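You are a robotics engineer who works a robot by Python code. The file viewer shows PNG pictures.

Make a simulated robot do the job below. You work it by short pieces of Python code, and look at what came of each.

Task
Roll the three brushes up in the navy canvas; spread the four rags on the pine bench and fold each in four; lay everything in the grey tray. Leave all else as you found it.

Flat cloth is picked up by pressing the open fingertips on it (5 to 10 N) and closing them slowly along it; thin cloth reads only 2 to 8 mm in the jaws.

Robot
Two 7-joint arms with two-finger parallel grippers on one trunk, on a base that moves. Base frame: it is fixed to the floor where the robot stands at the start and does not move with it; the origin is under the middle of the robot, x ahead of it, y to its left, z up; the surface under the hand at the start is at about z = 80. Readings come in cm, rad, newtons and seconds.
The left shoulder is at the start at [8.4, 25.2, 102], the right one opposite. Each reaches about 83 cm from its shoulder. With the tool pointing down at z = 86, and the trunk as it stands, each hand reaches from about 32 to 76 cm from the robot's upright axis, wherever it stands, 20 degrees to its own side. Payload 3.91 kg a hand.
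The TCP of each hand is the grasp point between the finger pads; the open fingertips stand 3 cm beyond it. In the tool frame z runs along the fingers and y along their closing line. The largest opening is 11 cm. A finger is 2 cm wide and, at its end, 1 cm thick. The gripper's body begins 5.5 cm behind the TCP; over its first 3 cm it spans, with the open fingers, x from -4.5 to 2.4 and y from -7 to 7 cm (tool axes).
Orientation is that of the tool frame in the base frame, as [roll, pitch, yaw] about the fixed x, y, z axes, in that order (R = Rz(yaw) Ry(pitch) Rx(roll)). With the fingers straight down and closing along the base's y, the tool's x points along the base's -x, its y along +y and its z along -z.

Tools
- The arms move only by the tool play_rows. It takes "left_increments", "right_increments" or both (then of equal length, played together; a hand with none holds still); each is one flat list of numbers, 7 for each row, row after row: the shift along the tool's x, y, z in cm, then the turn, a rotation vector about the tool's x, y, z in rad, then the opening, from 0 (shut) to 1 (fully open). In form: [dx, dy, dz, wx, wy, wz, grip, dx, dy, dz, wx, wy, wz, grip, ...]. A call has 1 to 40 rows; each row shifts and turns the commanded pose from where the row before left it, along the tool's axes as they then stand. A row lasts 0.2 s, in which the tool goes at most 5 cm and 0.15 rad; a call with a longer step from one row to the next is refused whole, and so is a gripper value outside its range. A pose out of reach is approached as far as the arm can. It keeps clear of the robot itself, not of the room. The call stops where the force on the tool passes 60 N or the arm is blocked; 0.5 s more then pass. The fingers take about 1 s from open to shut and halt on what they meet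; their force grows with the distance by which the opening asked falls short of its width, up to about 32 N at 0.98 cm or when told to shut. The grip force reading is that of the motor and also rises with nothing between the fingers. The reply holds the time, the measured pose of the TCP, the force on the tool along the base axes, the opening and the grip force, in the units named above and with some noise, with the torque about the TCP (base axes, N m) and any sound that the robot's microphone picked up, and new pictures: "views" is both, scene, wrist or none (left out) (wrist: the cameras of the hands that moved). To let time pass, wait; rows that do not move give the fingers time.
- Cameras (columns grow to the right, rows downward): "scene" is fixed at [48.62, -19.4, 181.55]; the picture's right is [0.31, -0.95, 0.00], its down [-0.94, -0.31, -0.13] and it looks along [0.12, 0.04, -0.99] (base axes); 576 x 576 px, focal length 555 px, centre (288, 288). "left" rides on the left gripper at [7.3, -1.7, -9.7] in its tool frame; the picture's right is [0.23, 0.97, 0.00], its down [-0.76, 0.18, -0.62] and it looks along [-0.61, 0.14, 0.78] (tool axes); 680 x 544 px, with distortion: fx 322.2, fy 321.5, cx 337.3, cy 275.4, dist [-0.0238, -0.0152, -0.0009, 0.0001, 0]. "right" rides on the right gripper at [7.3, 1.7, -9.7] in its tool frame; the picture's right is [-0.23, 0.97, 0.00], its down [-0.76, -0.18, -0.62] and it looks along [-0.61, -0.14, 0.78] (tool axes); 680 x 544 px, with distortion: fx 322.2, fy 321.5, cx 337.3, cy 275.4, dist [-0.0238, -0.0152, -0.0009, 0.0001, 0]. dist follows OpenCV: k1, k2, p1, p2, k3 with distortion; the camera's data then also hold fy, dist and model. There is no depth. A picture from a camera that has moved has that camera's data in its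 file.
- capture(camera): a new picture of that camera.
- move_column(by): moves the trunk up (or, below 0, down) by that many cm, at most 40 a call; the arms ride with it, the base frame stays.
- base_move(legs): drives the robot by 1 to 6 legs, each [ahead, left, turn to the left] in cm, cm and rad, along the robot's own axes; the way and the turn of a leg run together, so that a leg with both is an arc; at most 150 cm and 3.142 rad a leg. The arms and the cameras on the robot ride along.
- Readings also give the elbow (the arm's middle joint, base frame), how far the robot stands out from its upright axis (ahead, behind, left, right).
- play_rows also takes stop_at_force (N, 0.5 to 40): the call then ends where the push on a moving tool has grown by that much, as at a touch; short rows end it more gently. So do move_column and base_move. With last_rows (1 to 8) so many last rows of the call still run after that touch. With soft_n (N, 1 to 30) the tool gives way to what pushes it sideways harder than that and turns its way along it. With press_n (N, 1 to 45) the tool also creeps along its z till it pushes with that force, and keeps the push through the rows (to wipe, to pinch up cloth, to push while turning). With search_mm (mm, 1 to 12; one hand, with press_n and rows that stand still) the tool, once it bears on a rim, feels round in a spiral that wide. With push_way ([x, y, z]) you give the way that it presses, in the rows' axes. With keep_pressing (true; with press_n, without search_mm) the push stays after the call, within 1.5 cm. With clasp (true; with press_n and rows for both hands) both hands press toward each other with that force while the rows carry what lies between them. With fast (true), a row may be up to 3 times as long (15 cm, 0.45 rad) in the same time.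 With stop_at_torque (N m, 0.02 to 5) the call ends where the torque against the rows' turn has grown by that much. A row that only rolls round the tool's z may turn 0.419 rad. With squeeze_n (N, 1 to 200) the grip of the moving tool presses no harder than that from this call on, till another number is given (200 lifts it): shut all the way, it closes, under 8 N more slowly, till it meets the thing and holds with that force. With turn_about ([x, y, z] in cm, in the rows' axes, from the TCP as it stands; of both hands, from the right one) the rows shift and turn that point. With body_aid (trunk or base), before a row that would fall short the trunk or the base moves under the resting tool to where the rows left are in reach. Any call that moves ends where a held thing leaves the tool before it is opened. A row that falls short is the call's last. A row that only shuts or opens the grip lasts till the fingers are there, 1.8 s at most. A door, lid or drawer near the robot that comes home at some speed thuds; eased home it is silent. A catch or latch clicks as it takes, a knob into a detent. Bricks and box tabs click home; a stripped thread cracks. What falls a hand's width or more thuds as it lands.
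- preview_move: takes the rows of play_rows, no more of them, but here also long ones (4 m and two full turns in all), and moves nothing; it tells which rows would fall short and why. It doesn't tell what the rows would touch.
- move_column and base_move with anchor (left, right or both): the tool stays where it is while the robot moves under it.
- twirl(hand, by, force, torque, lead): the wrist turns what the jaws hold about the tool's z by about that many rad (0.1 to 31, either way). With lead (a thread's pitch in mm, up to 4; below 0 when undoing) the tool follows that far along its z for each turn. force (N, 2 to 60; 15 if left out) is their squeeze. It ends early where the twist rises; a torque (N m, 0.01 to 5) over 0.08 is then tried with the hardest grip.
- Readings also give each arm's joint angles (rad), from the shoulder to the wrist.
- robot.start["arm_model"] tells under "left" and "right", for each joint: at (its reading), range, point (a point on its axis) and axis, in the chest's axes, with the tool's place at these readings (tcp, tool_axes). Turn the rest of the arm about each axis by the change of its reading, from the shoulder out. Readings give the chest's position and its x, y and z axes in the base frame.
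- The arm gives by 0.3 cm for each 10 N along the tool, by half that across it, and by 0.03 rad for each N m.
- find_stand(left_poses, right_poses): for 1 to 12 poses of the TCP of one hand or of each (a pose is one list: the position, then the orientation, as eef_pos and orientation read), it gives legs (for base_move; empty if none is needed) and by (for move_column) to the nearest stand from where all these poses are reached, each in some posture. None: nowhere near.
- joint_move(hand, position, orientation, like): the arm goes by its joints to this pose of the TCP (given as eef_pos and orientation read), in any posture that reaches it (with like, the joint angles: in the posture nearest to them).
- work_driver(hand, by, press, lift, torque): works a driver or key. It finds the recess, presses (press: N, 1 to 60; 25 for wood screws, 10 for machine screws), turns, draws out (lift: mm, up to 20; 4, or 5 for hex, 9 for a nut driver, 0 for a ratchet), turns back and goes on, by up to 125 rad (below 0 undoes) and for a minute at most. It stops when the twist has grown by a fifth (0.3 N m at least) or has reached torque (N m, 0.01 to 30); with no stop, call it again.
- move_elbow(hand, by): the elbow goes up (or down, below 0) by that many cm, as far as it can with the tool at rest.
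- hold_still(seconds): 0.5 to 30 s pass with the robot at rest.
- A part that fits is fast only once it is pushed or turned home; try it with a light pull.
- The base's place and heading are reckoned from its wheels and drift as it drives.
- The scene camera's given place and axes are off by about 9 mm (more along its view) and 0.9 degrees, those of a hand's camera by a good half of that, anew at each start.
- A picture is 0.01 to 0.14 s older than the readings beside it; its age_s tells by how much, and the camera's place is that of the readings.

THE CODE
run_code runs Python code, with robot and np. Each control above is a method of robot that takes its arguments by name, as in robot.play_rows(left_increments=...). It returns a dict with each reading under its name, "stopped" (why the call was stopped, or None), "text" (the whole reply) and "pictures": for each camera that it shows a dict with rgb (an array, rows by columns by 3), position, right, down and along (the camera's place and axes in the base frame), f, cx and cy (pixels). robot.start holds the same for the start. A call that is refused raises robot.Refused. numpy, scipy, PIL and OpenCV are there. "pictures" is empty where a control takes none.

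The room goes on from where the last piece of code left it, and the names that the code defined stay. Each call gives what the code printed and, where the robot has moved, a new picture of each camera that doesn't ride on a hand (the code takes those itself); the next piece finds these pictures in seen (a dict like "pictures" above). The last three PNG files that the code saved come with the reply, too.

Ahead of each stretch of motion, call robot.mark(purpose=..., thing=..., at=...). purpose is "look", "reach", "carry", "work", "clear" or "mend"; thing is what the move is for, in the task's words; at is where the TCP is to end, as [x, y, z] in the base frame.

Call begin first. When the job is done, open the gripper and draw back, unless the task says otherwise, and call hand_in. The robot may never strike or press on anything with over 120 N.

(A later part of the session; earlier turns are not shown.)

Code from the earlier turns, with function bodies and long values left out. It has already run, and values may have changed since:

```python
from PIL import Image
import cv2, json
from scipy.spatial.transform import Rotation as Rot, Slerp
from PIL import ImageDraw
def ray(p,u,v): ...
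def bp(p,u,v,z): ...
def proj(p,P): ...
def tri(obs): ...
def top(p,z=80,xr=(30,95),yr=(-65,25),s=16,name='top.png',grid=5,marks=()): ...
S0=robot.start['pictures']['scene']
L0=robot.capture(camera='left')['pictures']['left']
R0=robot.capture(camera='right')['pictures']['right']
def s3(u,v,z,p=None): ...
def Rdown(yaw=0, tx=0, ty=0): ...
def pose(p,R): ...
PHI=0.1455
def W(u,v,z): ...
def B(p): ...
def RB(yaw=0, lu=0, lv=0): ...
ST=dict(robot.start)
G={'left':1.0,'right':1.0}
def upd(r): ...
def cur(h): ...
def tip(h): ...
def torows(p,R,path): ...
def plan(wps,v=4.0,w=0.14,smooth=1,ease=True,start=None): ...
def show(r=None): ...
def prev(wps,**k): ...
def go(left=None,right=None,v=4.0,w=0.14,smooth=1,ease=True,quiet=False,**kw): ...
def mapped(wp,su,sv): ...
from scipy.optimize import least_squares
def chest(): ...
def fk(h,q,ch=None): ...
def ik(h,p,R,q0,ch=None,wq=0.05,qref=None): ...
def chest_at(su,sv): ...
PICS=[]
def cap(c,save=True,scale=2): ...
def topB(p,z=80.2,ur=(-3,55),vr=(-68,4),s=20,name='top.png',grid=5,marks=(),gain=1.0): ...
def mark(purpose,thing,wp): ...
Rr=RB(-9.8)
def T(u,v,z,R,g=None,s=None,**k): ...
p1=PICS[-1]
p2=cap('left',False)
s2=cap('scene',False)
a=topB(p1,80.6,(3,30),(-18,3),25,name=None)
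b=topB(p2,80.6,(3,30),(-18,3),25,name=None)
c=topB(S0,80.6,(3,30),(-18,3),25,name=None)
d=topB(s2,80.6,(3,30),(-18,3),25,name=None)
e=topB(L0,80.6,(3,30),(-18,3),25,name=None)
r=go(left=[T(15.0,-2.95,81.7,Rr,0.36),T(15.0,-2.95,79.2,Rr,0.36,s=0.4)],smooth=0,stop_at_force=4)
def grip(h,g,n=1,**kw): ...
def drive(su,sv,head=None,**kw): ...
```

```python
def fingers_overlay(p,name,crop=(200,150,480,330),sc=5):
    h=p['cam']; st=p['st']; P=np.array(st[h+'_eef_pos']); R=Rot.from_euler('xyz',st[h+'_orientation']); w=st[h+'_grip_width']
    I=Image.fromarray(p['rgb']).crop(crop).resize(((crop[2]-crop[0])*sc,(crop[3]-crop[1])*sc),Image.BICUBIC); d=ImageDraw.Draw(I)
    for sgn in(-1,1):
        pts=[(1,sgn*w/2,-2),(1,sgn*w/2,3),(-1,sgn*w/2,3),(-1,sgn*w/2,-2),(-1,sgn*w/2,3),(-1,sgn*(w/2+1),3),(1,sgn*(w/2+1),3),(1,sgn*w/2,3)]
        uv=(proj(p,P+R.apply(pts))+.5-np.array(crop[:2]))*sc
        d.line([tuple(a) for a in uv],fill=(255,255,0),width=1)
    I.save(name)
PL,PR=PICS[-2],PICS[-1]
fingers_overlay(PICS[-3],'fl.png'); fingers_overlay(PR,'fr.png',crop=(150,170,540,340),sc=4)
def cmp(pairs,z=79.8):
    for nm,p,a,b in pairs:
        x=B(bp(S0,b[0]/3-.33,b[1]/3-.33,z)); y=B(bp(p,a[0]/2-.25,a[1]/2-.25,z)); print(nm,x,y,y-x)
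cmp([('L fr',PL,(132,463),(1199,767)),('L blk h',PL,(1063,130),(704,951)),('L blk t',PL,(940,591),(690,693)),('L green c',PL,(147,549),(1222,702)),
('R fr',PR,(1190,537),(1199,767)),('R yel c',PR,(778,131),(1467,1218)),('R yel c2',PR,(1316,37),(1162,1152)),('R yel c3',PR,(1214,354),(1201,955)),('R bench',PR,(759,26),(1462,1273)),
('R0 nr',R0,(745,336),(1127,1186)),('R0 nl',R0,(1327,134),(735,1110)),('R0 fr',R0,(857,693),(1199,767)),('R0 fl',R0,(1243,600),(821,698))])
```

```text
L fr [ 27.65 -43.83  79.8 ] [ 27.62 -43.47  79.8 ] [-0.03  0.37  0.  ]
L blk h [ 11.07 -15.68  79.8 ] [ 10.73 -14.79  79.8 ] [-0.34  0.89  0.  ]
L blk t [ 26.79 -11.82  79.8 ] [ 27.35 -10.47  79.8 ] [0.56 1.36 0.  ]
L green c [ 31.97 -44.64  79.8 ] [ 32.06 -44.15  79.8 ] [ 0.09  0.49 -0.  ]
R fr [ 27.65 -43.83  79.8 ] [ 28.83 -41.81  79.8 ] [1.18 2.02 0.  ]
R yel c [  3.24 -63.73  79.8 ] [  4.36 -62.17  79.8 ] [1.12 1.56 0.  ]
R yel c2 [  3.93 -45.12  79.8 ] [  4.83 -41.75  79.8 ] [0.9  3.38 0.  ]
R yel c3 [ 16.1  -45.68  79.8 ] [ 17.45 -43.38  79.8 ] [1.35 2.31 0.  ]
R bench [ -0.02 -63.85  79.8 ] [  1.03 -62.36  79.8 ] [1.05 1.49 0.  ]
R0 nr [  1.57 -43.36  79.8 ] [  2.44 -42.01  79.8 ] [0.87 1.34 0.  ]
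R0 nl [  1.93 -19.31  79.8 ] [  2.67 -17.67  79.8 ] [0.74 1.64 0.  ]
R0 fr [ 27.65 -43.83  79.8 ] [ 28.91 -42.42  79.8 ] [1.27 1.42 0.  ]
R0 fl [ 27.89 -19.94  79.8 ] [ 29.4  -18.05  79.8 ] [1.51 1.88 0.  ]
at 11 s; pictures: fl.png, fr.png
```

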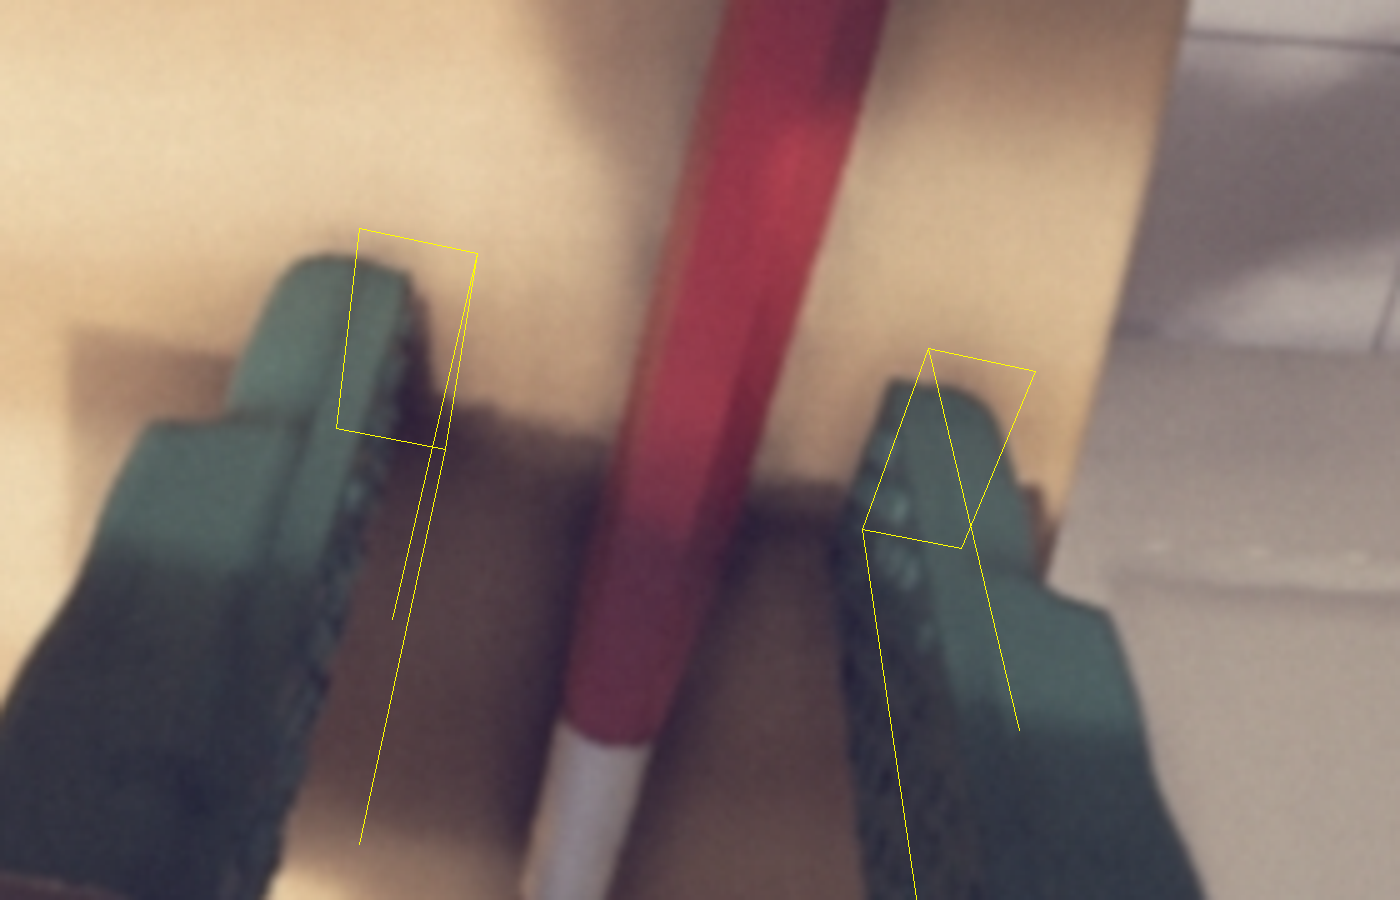

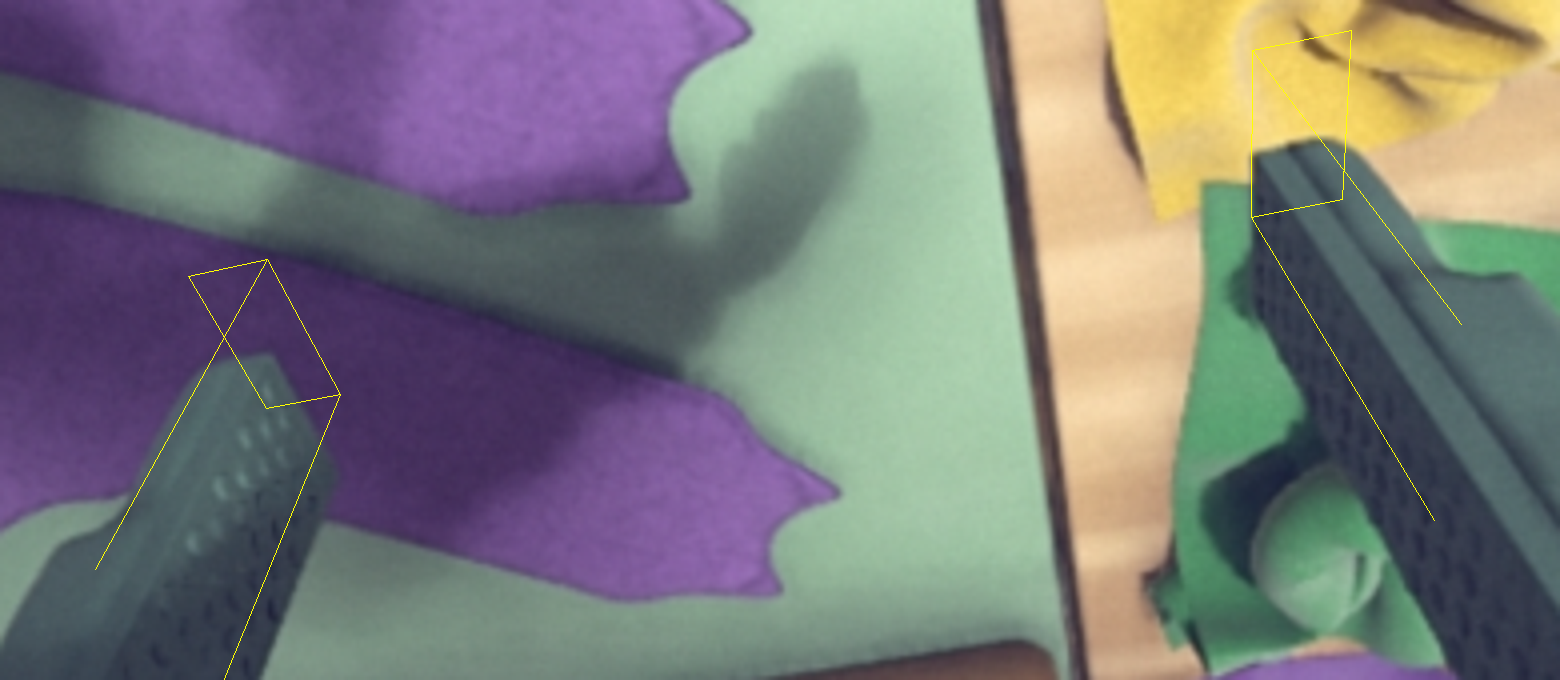

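```python
for p,c in((S0,'scene'),(L0,'left'),(R0,'right')):
    p['cam']=c; p['st']={k:v for k,v in robot.start.items() if k not in('text','pictures')}
P0=PICS[0]; Pf=PICS[-3]
def corr(p,x):
    q=dict(p); M=np.array([p['right'],p['down'],p['along']],float).T
    U_,_,V_=np.linalg.svd(M); M=U_@V_
    M2=M@cv2.Rodrigues(np.array(x[3:6],float))[0]
    q['position']=np.array(p['position'])+M@np.array(x[:3]); q['right'],q['down'],q['along']=M2.T; return q
h2=lambda a:(a[0]/2-.25,a[1]/2-.25); h3=lambda a:(a[0]/3-.33,a[1]/3-.33)
FE=[(0.15,[(S0,h3((1199,767))),(R0,h2((857,693))),(PL,h2((132,463))),(PR,h2((1190,537)))]),
(0.15,[(S0,h3((1127,1186))),(R0,h2((745,336)))]),(0.15,[(S0,h3((735,1110))),(R0,h2((1327,134)))]),(0.15,[(S0,h3((821,698))),(R0,h2((1243,600)))]),
(0.6,[(S0,h3((704,951))),(L0,h2((311,55))),(PL,h2((1063,130))),(P0,h2((157,75)))]),(0.6,[(S0,h3((690,693))),(L0,h2((479,474))),(PL,h2((940,591)))]),
(0.55,[(S0,h3((509,937))),(L0,h2((681,43)))]),(0.15,[(S0,h3((1222,702))),(PL,h2((147,549))),(R0,h2((861,737)))]),
(0.15,[(S0,h3((1467,1218))),(PR,h2((778,131))),(R0,h2((391,512)))]),(0.15,[(S0,h3((1201,955))),(PR,h2((1214,354))),(R0,h2((783,590)))]),
(0.0,[(S0,h3((1462,1273))),(PR,h2((759,26))),(R0,h2((362,452)))]),
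(0.3,[(S0,h3((1582,1108))),(PR,h2((676,355)))]),(0.3,[(S0,h3((1631,1054))),(PR,h2((643,440)))]),(0.3,[(S0,h3((1619,883))),(PR,h2((719,587)))]),(0.3,[(S0,h3((1668,831))),(PR,h2((689,637)))]),
(6.2,[(S0,h3((514,588))),(L0,h2((700,628))),(PL,h2((1190,790)))])]
FI=[(Pf,1,-1,(281.1,203.9)),(Pf,1,1,(377.5,225.5)),(Pf,-1,1,(369.5,248.5)),(L0,1,-1,h2((390,372))),(L0,-1,-1,h2((393,452))),(L0,1,1,h2((906,486))),(L0,-1,1,h2((870,548))),
(PR,1,-1,(217.75,258.25)),(PR,-1,-1,(233.25,287)),(PR,1,1,(462.75,208.75)),(PR,-1,1,(462.5,245.75))]
ZT=79.65
def bundle(FE,FI,moved):
    CI={'scene':0,'left':6,'right':12}
    ims=[]
    for _,o in FE:
        for p,_ in o:
            if p['cam']!='scene' and not any(p is q for q in ims): ims.append(p)
    n0=23; n1=n0+3*len(ims)
    X0=np.concatenate([bp(o[0][0],*o[0][1],ZT+z) for z,o in FE])
    def f(x):
        res=[]; C={}
        def cc(p):
            if id(p) not in C:
                q=corr(p,x[CI[p['cam']]:CI[p['cam']]+6]); C[id(p)]=q
            return C[id(p)]
        for i,(z,o) in enumerate(FE):
            X=x[n1+3*i:n1+3*i+3]; res.append([(X[2]-ZT-z)/(0.2 if z<1 and z!=0.3 else 0.7)])
            for p,uv in o:
                Y=X.copy()
                if p['cam']!='scene':
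                    k=[j for j,q in enumerate(ims) if q is p][0]; Y=Y+x[n0+3*k:n0+3*k+3]
                    if not moved(p): Y=Y+np.array([x[18]-x[20]*(X[1]+22),x[19]+x[20]*(X[0]-60),0])
                res.append((proj(cc(p),Y)-uv)/(0.6 if p['cam']=='scene' else 1.5))
        for p,sx,sy,uv in FI:
            h=p['cam']; st=p['st']; P=np.array(st[h+'_eef_pos']); R=Rot.from_euler('xyz',st[h+'_orientation'])
            res.append((proj(cc(p),P+R.apply([sx*x[21],sy*st[h+'_grip_width']/2,x[22]]))-uv)/1.5)
        res+=[x[0:3]/1.0,x[3:6]/0.015,x[6:9]/0.5,x[9:12]/0.009,x[12:15]/0.5,x[15:18]/0.009,x[18:20]/0.4,[x[20]/0.008,(x[21]-0.9)/0.1,(x[22]-2.9)/0.15],x[n0:n1]/0.2]
        return np.concatenate(res)
    x0=np.r_[np.zeros(21),0.9,2.9,np.zeros(3*len(ims)),X0]
    s=least_squares(f,x0,loss='soft_l1'); x=s.x
    print('cost',s.cost,len(s.fun),np.abs(s.fun).max())
    for k,i in CI.items(): print(k,x[i:i+3],np.degrees(x[i+3:i+6]))
    print('drift',x[18:21],'finger',x[21:23],'arm',x[n0:n1].reshape(-1,3).tolist().__repr__()[:0],x[n0:n1])
    return {k:x[i:i+6] for k,i in CI.items()},x[n1:].reshape(-1,3)
CAL,XF=bundle(FE,FI,lambda p:p['st']['clock']>10)
for X in XF: print(B(X))
def cap(c,save=True,scale=2):
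    p=robot.capture(camera=c)['pictures'][c]; p=dict(p); p['cam']=c; p['st']={k:v for k,v in ST.items() if k!='text'}; PICS.append(p)
    if save:
        h,w=p['rgb'].shape[:2]; Image.fromarray(p['rgb']).resize((w*scale,h*scale),Image.LANCZOS).save(c+'.png')
    return corr(p,CAL[c])
topB(corr(S0,CAL['scene']),79.8);
```

```text
cost 24.94505655296627 160 6.81199135954148
scene [-0.09  0.38  1.07] [ 0.2  -0.58 -0.16]
left [ 0.48 -0.11  0.51] [ 0.29 -0.13 -0.32]
right [ 0.16 -0.87 -0.06] [ 0.32 -0.56 -0.18]
drift [-0.1   0.09 -0.  ] finger [0.9  2.88] arm  [-0.09  0.08  0.02  0.   -0.08  0.11  0.01  0.05 -0.02  0.1  -0.06 -0.05 -0.03  0.   -0.01]
[ 27.33 -42.5   79.75]
[  1.57 -42.06  79.77]
[  1.81 -18.31  79.79]
[ 27.57 -18.87  79.76]
[ 10.81 -14.85  80.26]
[ 26.36 -10.88  80.3 ]
[ 9.68 -2.98 80.21]
[ 31.67 -43.2   79.81]
[  3.39 -62.19  79.87]
[ 15.96 -44.31  80.13]
[  0.13 -62.33  79.46]
[ 10.88 -67.89  80.  ]
[ 14.6 -70.4  80. ]
[ 24.74 -68.55  79.91]
[ 28.44 -71.13  79.82]
[29.42 -0.46 86.33]
at 11 s; pictures: top.png
```

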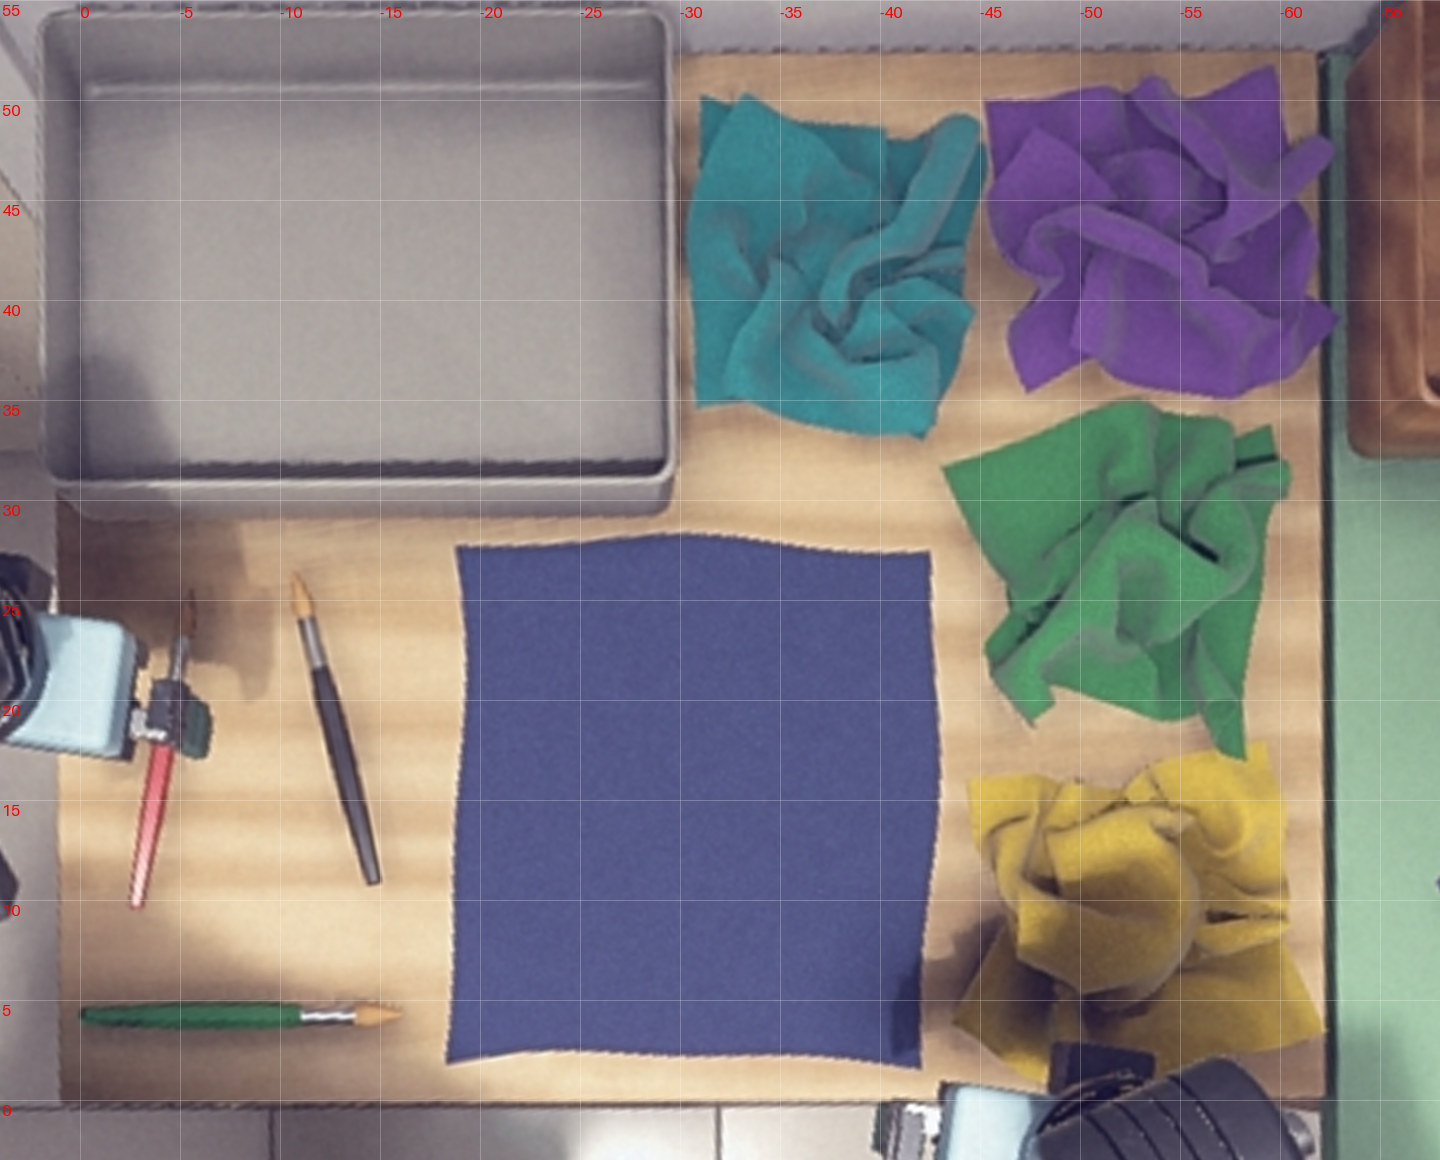

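```python
R90=RB(90)
mark('carry','red brush',T(9.3,-30.8,80.1,R90))
go(left=[T(9.3,-30.8,83,R90),T(9.3,-30.8,80.15,R90,s=1.5)])
mark('clear','red brush',T(9.3,-30.8,84,R90))
grip('left',0.2)
Rb=RB(14.3)
go(left=[T(9.3,-30.8,83.5,R90,0.2)],quiet=True)
p=cap('left')
topB(p,80.3,(0,25),(-45,-10),30,marks=[tip('left')]);
mark('reach','black brush',T(18.3,-12.95,79.8,Rb))
go(left=[T(16,-17,86,RB(25),0.36),T(18.3,-12.95,83,Rb,0.36)])
p=cap('left',False); topB(p,80.3,(5,30),(-25,0),30,marks=[tip('left')],name='top2.png');
```

```text
L tip [  9.28 -30.78  80.09] F [-0.3, 0.0, -0.1] w 1.07 gf 31.7 q [ 2.35  0.21 -1.75  1.75 -1.43  1.4  -0.05] elb [  5.  -1. 107.]
R tip [  8.34 -67.07  95.65] F [0.3, 0.1, 0.0] w 11.0 gf 0.0 q [ 0.23  2.15  0.54  1.93  2.11 -1.48  0.59] elb [-18. -82. 119.]
t 14.6 stopped None
  > left joints allow a turn about the tool's z of: [2.967, -3.491]
L tip [ 18.22 -12.87  82.91] F [0.0, 0.2, 0.0] w 3.97 gf 0.0 q [ 2.29  0.62 -1.65  1.68 -1.47  1.54 -1.83] elb [  0.  12. 105.]
R tip [  8.33 -67.06  95.67] F [0.0, -0.1, 0.1] w 11.0 gf 0.2 q [ 0.23  2.15  0.54  1.93  2.1  -1.48  0.59] elb [-18. -82. 119.]
t 19.2 stopped None
  > left joints allow a turn about the tool's z of: [1.047, -4.887]
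at 19 s; pictures: scene, left.png, top.png, top2.png
```

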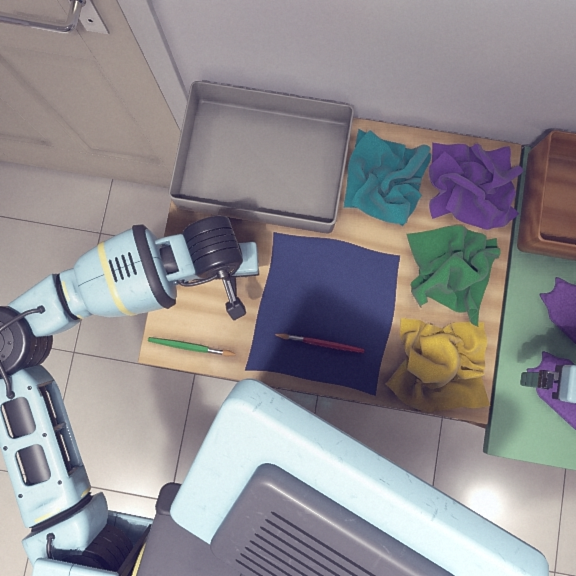

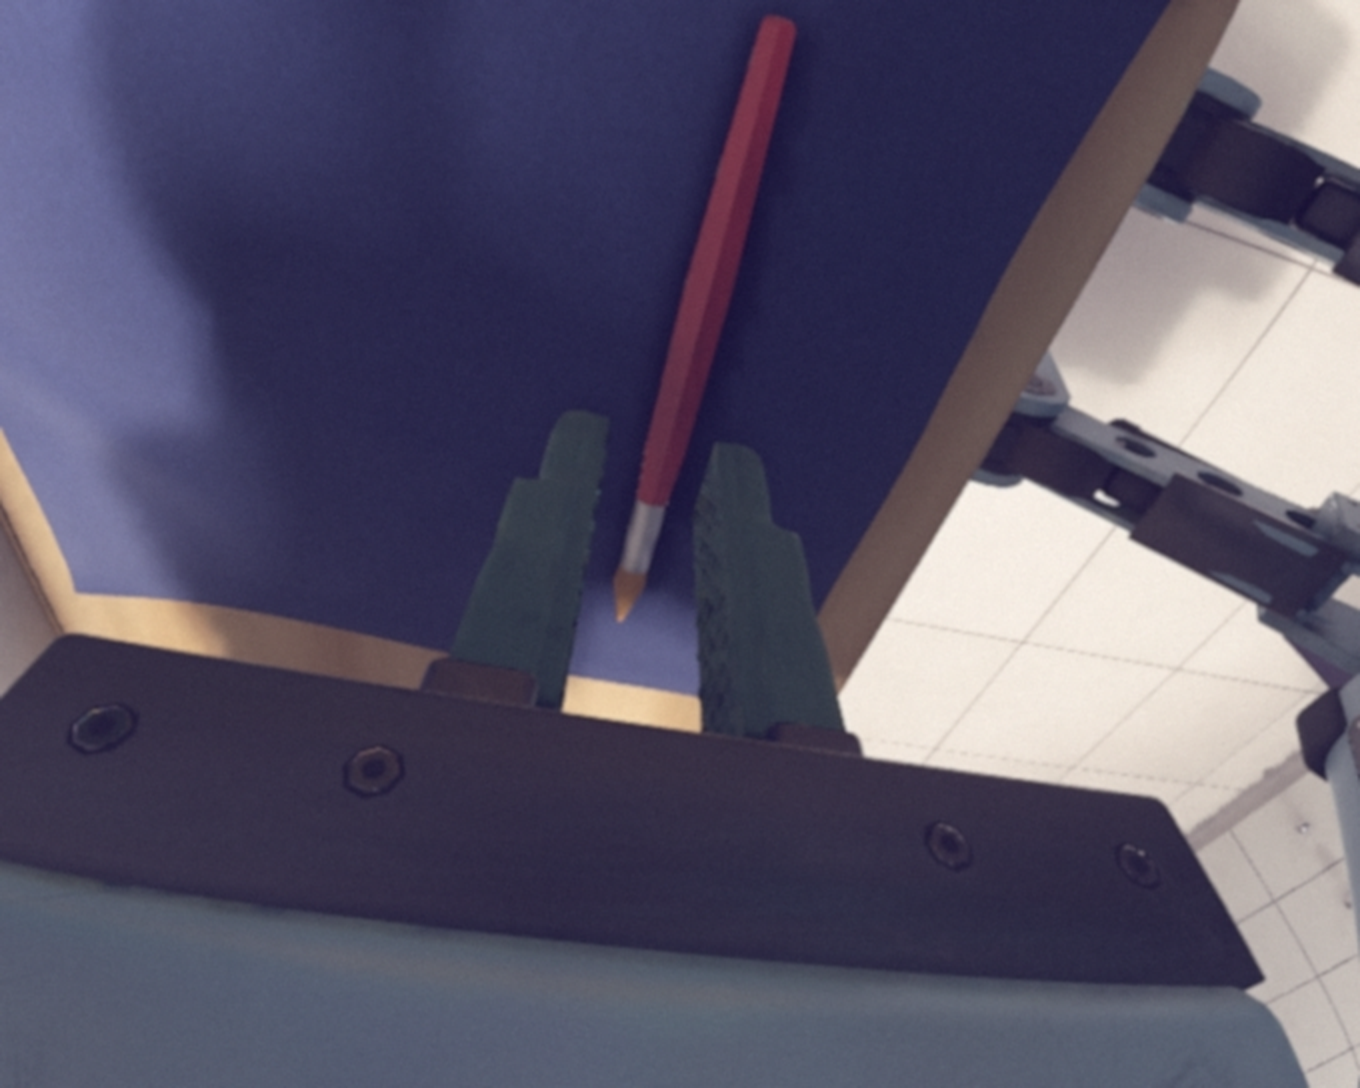

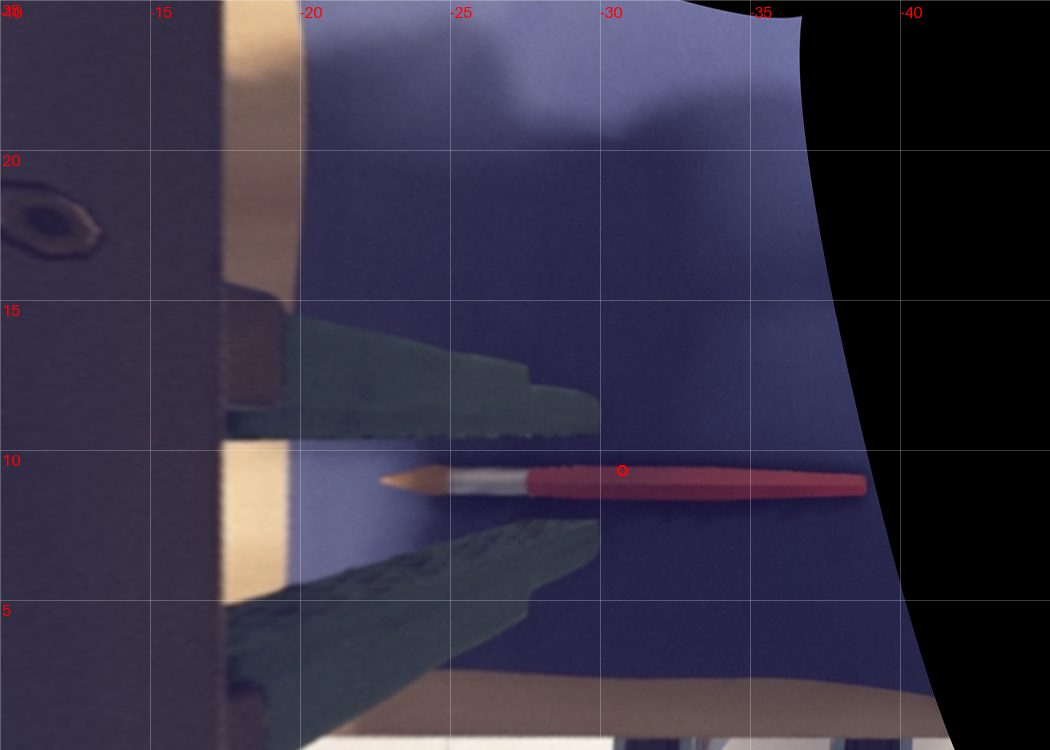

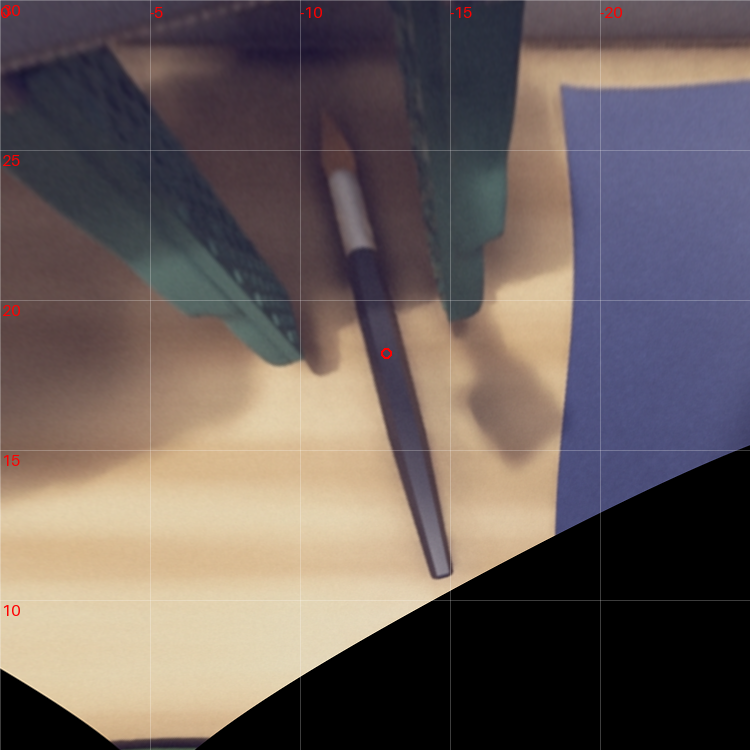

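```python
go(left=[T(18.3,-12.9,79.9,Rb,0.3,s=1.5)],quiet=True)
show(grip('left',0.0))
assert ST['left_grip_width']>0.6
mark('carry','black brush',T(10.65,-30.8,81.0,R90))
go(left=[T(18,-13.5,84,Rb),T(10.65,-30.8,84,R90),T(10.65,-30.8,81.05,R90,s=1.5)])
mark('clear','black brush',T(10.65,-30.8,84,R90))
grip('left',0.18)
mark('reach','green brush',T(4.25,-7.7,79.85,R90))
go(left=[T(10.65,-30.8,84.5,R90,0.18),T(4.25,-9,85,R90,0.33),T(4.25,-7.7,83,R90,0.33)])
p=cap('left',False); topB(p,80.3,(-3,20),(-25,5),30,marks=[tip('left')],name='top2.png');
s=cap('scene',False); topB(s,80.3,(-3,30),(-48,-12),30);
```

```text
L tip [ 18.34 -12.94  79.9 ] F [-0.3, 0.0, 0.7] w 1.17 gf 31.9 q [ 2.27  0.62 -1.7   1.69 -1.51  1.49 -1.84] elb [  1.  12. 104.]
R tip [  8.34 -67.08  95.67] F [0.2, -0.2, 0.1] w 11.0 gf 0.0 q [ 0.23  2.15  0.54  1.93  2.11 -1.48  0.59] elb [-18. -82. 119.]
t 21.1 stopped None
  > left joints allow a turn about the tool's z of: [1.047, -4.887]
L tip [ 10.68 -30.88  81.03] F [-0.1, -0.2, 0.1] w 1.17 gf 31.6 q [ 2.33  0.2  -1.72  1.7  -1.44  1.44 -0.09] elb [  5.  -1. 107.]
R tip [  8.33 -67.06  95.67] F [0.1, -0.2, -0.1] w 11.0 gf 0.1 q [ 0.23  2.15  0.54  1.93  2.11 -1.48  0.59] elb [-18. -82. 119.]
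t 24.7 stopped None
  > left joints allow a turn about the tool's z of: [2.793, -3.142]
L tip [ 4.26 -7.66 83.12] F [-0.6, 0.1, 0.3] w 3.67 gf 0.1 q [ 2.43  0.95 -1.75  2.27 -1.44  1.51 -0.28] elb [ -7.  21. 107.]
R tip [  8.34 -67.08  95.67] F [0.2, 0.0, 0.0] w 11.0 gf 0.1 q [ 0.23  2.15  0.54  1.93  2.11 -1.48  0.59] elb [-18. -82. 119.]
t 27.7 stopped None
  > left joints allow a turn about the tool's z of: [2.618, -3.316]
at 28 s; pictures: scene, top2.png, top.png
```

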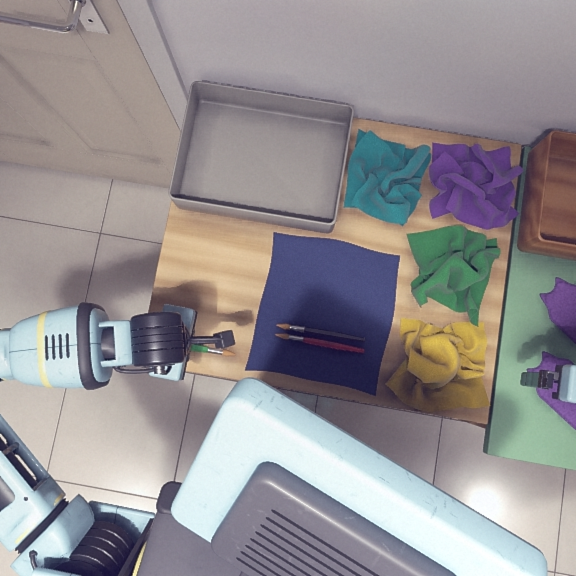

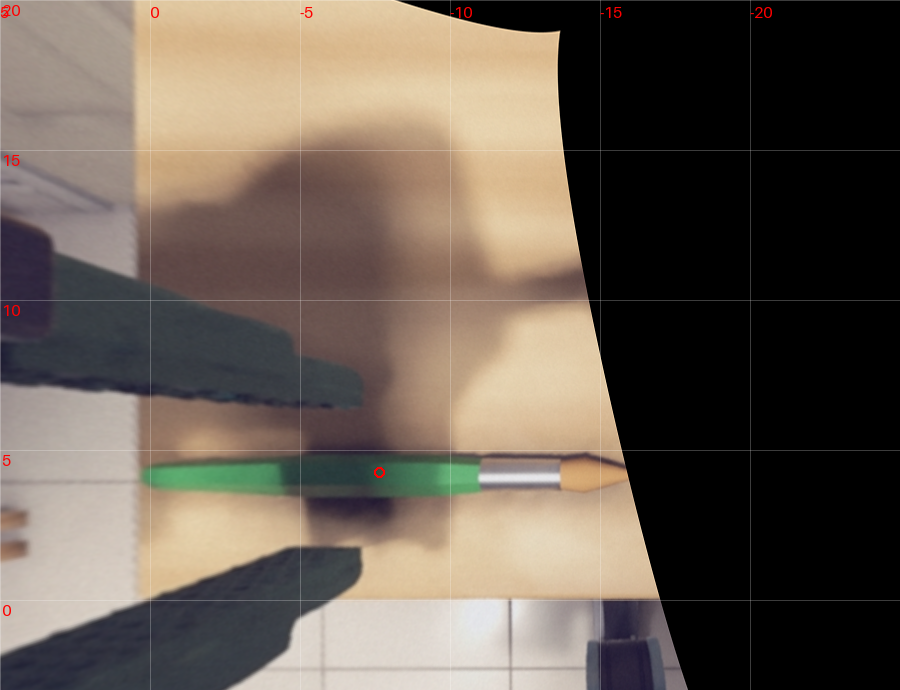

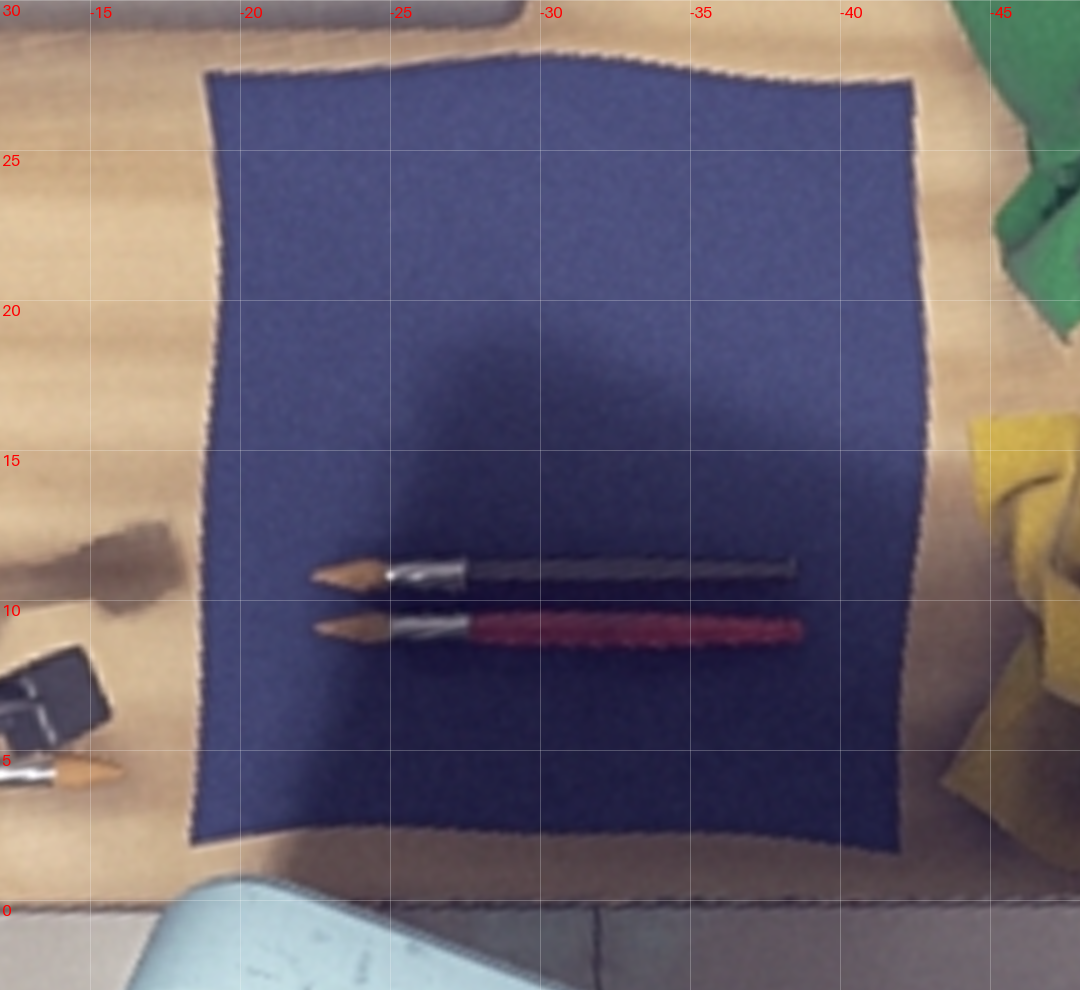

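```python
go(left=[T(4.2,-7.7,79.85,R90,0.3,s=1.5)],quiet=True)
show(grip('left',0.0))
assert ST['left_grip_width']>0.6
mark('carry','green brush',T(9.95,-30.3,81.2,R90))
go(left=[T(4.5,-8.5,84,R90),T(9.95,-30.3,84.5,R90),T(9.95,-30.3,81.25,R90,s=1.2)])
p=cap('left',False); topB(p,80.5,(0,20),(-45,-15),30,marks=[tip('left')],name='top2.png');
```

```text
L tip [ 4.25 -7.65 79.86] F [-0.3, 0.5, 0.3] w 1.25 gf 32.1 q [ 2.36  0.96 -1.78  2.27 -1.52  1.46 -0.28] elb [ -7.  21. 105.]
R tip [  8.34 -67.07  95.67] F [0.1, 0.0, 0.1] w 11.0 gf 0.1 q [ 0.23  2.15  0.54  1.93  2.11 -1.48  0.59] elb [-18. -82. 119.]
t 29.8 stopped None
  > left joints allow a turn about the tool's z of: [2.618, -3.142]
L tip [  9.99 -30.38  81.23] F [-0.1, 0.0, 0.1] w 1.25 gf 32.3 q [ 2.35  0.22 -1.73  1.74 -1.42  1.43 -0.07] elb [  5.  -0. 107.]
R tip [  8.33 -67.07  95.64] F [0.1, -0.1, 0.1] w 11.0 gf 0.1 q [ 0.23  2.15  0.54  1.93  2.11 -1.48  0.59] elb [-18. -82. 119.]
t 32.7 stopped None
  > left joints allow a turn about the tool's z of: [2.793, -3.142]
at 33 s; pictures: scene, top2.png
```

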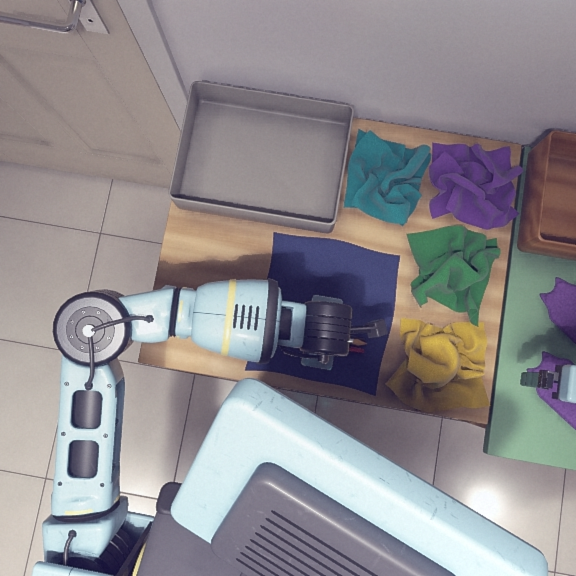

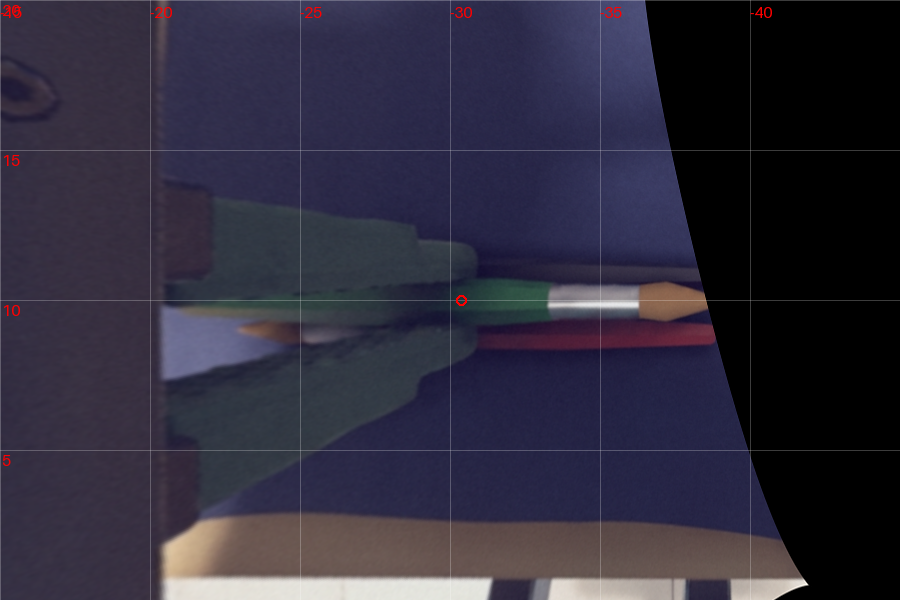

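```python
mark('clear','green brush',T(9.95,-30.3,84.5,R90))
grip('left',0.2)
mark('reach','navy canvas',T(4.7,-22.3,80,R90))
go(left=[T(9.95,-30.3,84.5,R90,0.2),T(4.7,-22.3,84,R90,0.28)])
p=cap('left'); 
s=cap('scene',False); topB(s,80.3,(-3,30),(-48,-12),30);
wp=T(4.4,-38.7,91,R90)
q0=np.array(ST['right_joint angles'])
qg,e=ik('right',wp['p'],wp['R'],np.array([2.35,0.43,-1.7,2.05,1.65,-1.45,0]));print(qg,e)
for t in np.linspace(0,1,11):
    P,Rm,pts=fk('right',q0+(qg-q0)*t); print(round(t,1),B(P+Rm[:,2]*3),B(pts[3]),Rm[:,2])
```

```text
L tip [  4.7  -22.2   84.09] F [-0.4, 0.2, 0.0] w 3.05 gf 0.2 q [ 2.41  0.49 -1.68  2.09 -1.4   1.47  0.01] elb [  2.   9. 109.]
R tip [  8.34 -67.08  95.66] F [0.2, 0.0, 0.1] w 11.0 gf 0.2 q [ 0.23  2.15  0.54  1.93  2.11 -1.48  0.59] elb [-18. -82. 119.]
t 34.9 stopped None
  > left joints allow a turn about the tool's z of: [2.967, -3.142]
[ 2.47  0.53 -1.53  2.07  1.88 -1.61 -0.02] 4.08093248411716e-05
0.0 [  8.36 -67.07  95.68] [-18.46 -82.1  119.1 ] [-0.01  0.   -1.  ]
0.1 [  6.37 -71.35  95.03] [-23.01 -85.11 115.68] [ 0.02  0.1  -0.99]
0.2 [  4.99 -72.82  92.98] [-25.62 -87.17 110.86] [ 0.03  0.23 -0.97]
0.3 [  4.77 -71.48  90.49] [-25.92 -88.21 105.52] [ 0.02  0.36 -0.93]
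0.4 [  5.56 -67.73  88.54] [-23.89 -88.18 100.64] [-0.01  0.47 -0.88]
0.5 [  6.73 -62.23  87.74] [-19.91 -87.1   97.11] [-0.07  0.54 -0.84]
0.6 [  7.51 -55.85  88.11] [-14.69 -85.02  95.6 ] [-0.14  0.55 -0.83]
0.7 [  7.41 -49.53  89.15] [ -9.14 -82.06  96.44] [-0.2   0.49 -0.85]
0.8 [  6.45 -44.15  90.2 ] [ -4.17 -78.34  99.56] [-0.2   0.37 -0.91]
0.9 [  5.18 -40.4   90.8 ] [ -0.63 -74.02 104.56] [-0.14  0.2  -0.97]
1.0 [  4.4 -38.7  91. ] [  0.91 -69.28 110.77] [-0. -0. -1.]
at 35 s; pictures: scene, left.png, top.png
```

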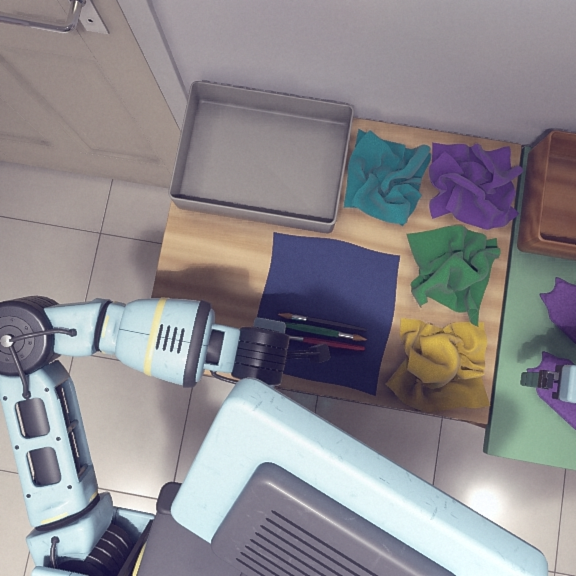

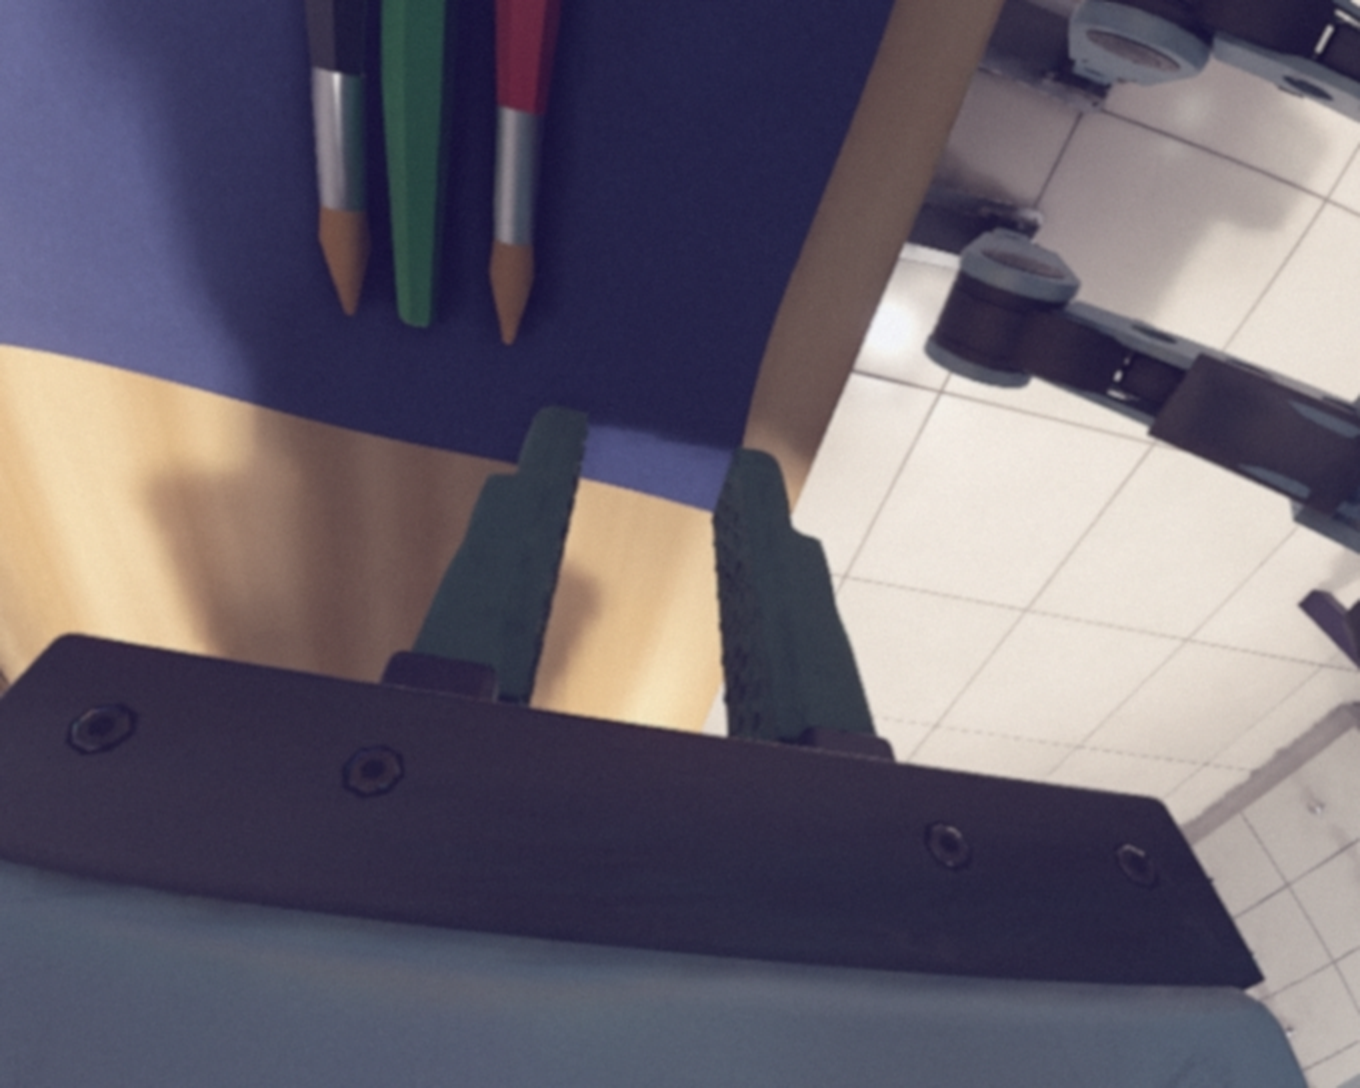

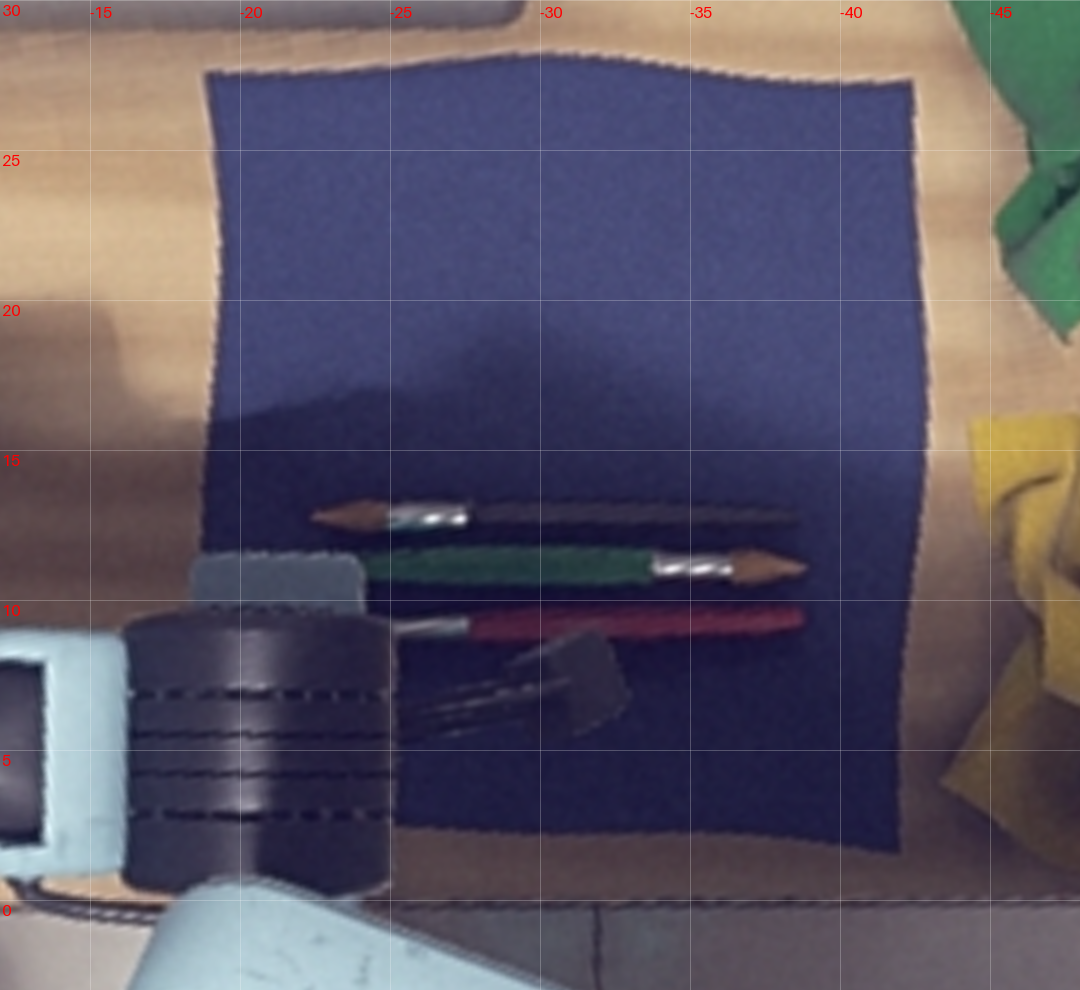

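```python
wp=T(3,-42,97,R90)
qg,e=ik('right',wp['p'],wp['R'],np.array([2.45,0.5,-1.45,2.05,1.8,-1.7,0]));print(qg,e)
zs=[]
for t in np.linspace(0,1,11):
    P,Rm,pts=fk('right',q0+(qg-q0)*t); zs.append(min((P+Rm@np.array([0,s*6.5,3]))[2] for s in(-1,1)))
print(np.array(zs))
mark('reach','navy canvas',T(4.4,-38.7,80,R90))
assert min(zs)>88.5
r=upd(robot.joint_move(hand='right',position=[float(a) for a in wp['p']],orientation=pose([0,0,0],wp['R'])[3:],like=[float(a) for a in qg])); show(r)
print(prev({'right':[T(4.4,-38.7,84,R90,0.28),T(4.4,-38.7,80,R90,0.28)]}))
p=cap('right')
```

```text
[ 2.5   0.61 -1.37  2.08  2.   -1.77 -0.03] 3.193176168700057e-05
[95.67 95.11 93.06 90.55 88.61 87.95 88.71 90.57 92.9  95.12 97.  ]
Traceback (most recent call last):
  File "code17", line 9, in <module>
    assert min(zs)>88.5
           ^^^^^^^^^^^^
AssertionError
at 35 s; pictures: none, as the robot has not moved
```

```python
r=upd(robot.joint_move(hand='right',position=[float(a) for a in wp['p']],orientation=pose([0,0,0],wp['R'])[3:],like=[float(a) for a in qg])); show(r)
print(prev({'right':[T(4.4,-38.7,84,R90,0.28),T(4.4,-38.7,80,R90,0.28)]}))
p=cap('right')
```

```text
L tip [  4.72 -22.21  84.08] F [-0.1, 0.3, 0.0] w 3.05 gf 0.0 q [ 2.43  0.49 -1.7   2.09 -1.39  1.45  0.  ] elb [  2.   8. 109.]
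R tip [  3.05 -42.03  97.03] F [0.2, -0.2, 0.0] w 11.0 gf 0.0 q [ 2.57  0.62 -1.45  2.08  2.03 -1.72 -0.06] elb [ -2. -72. 113.]
t 40.6 stopped None
every row is in reach
at 41 s; pictures: scene, right.png
```

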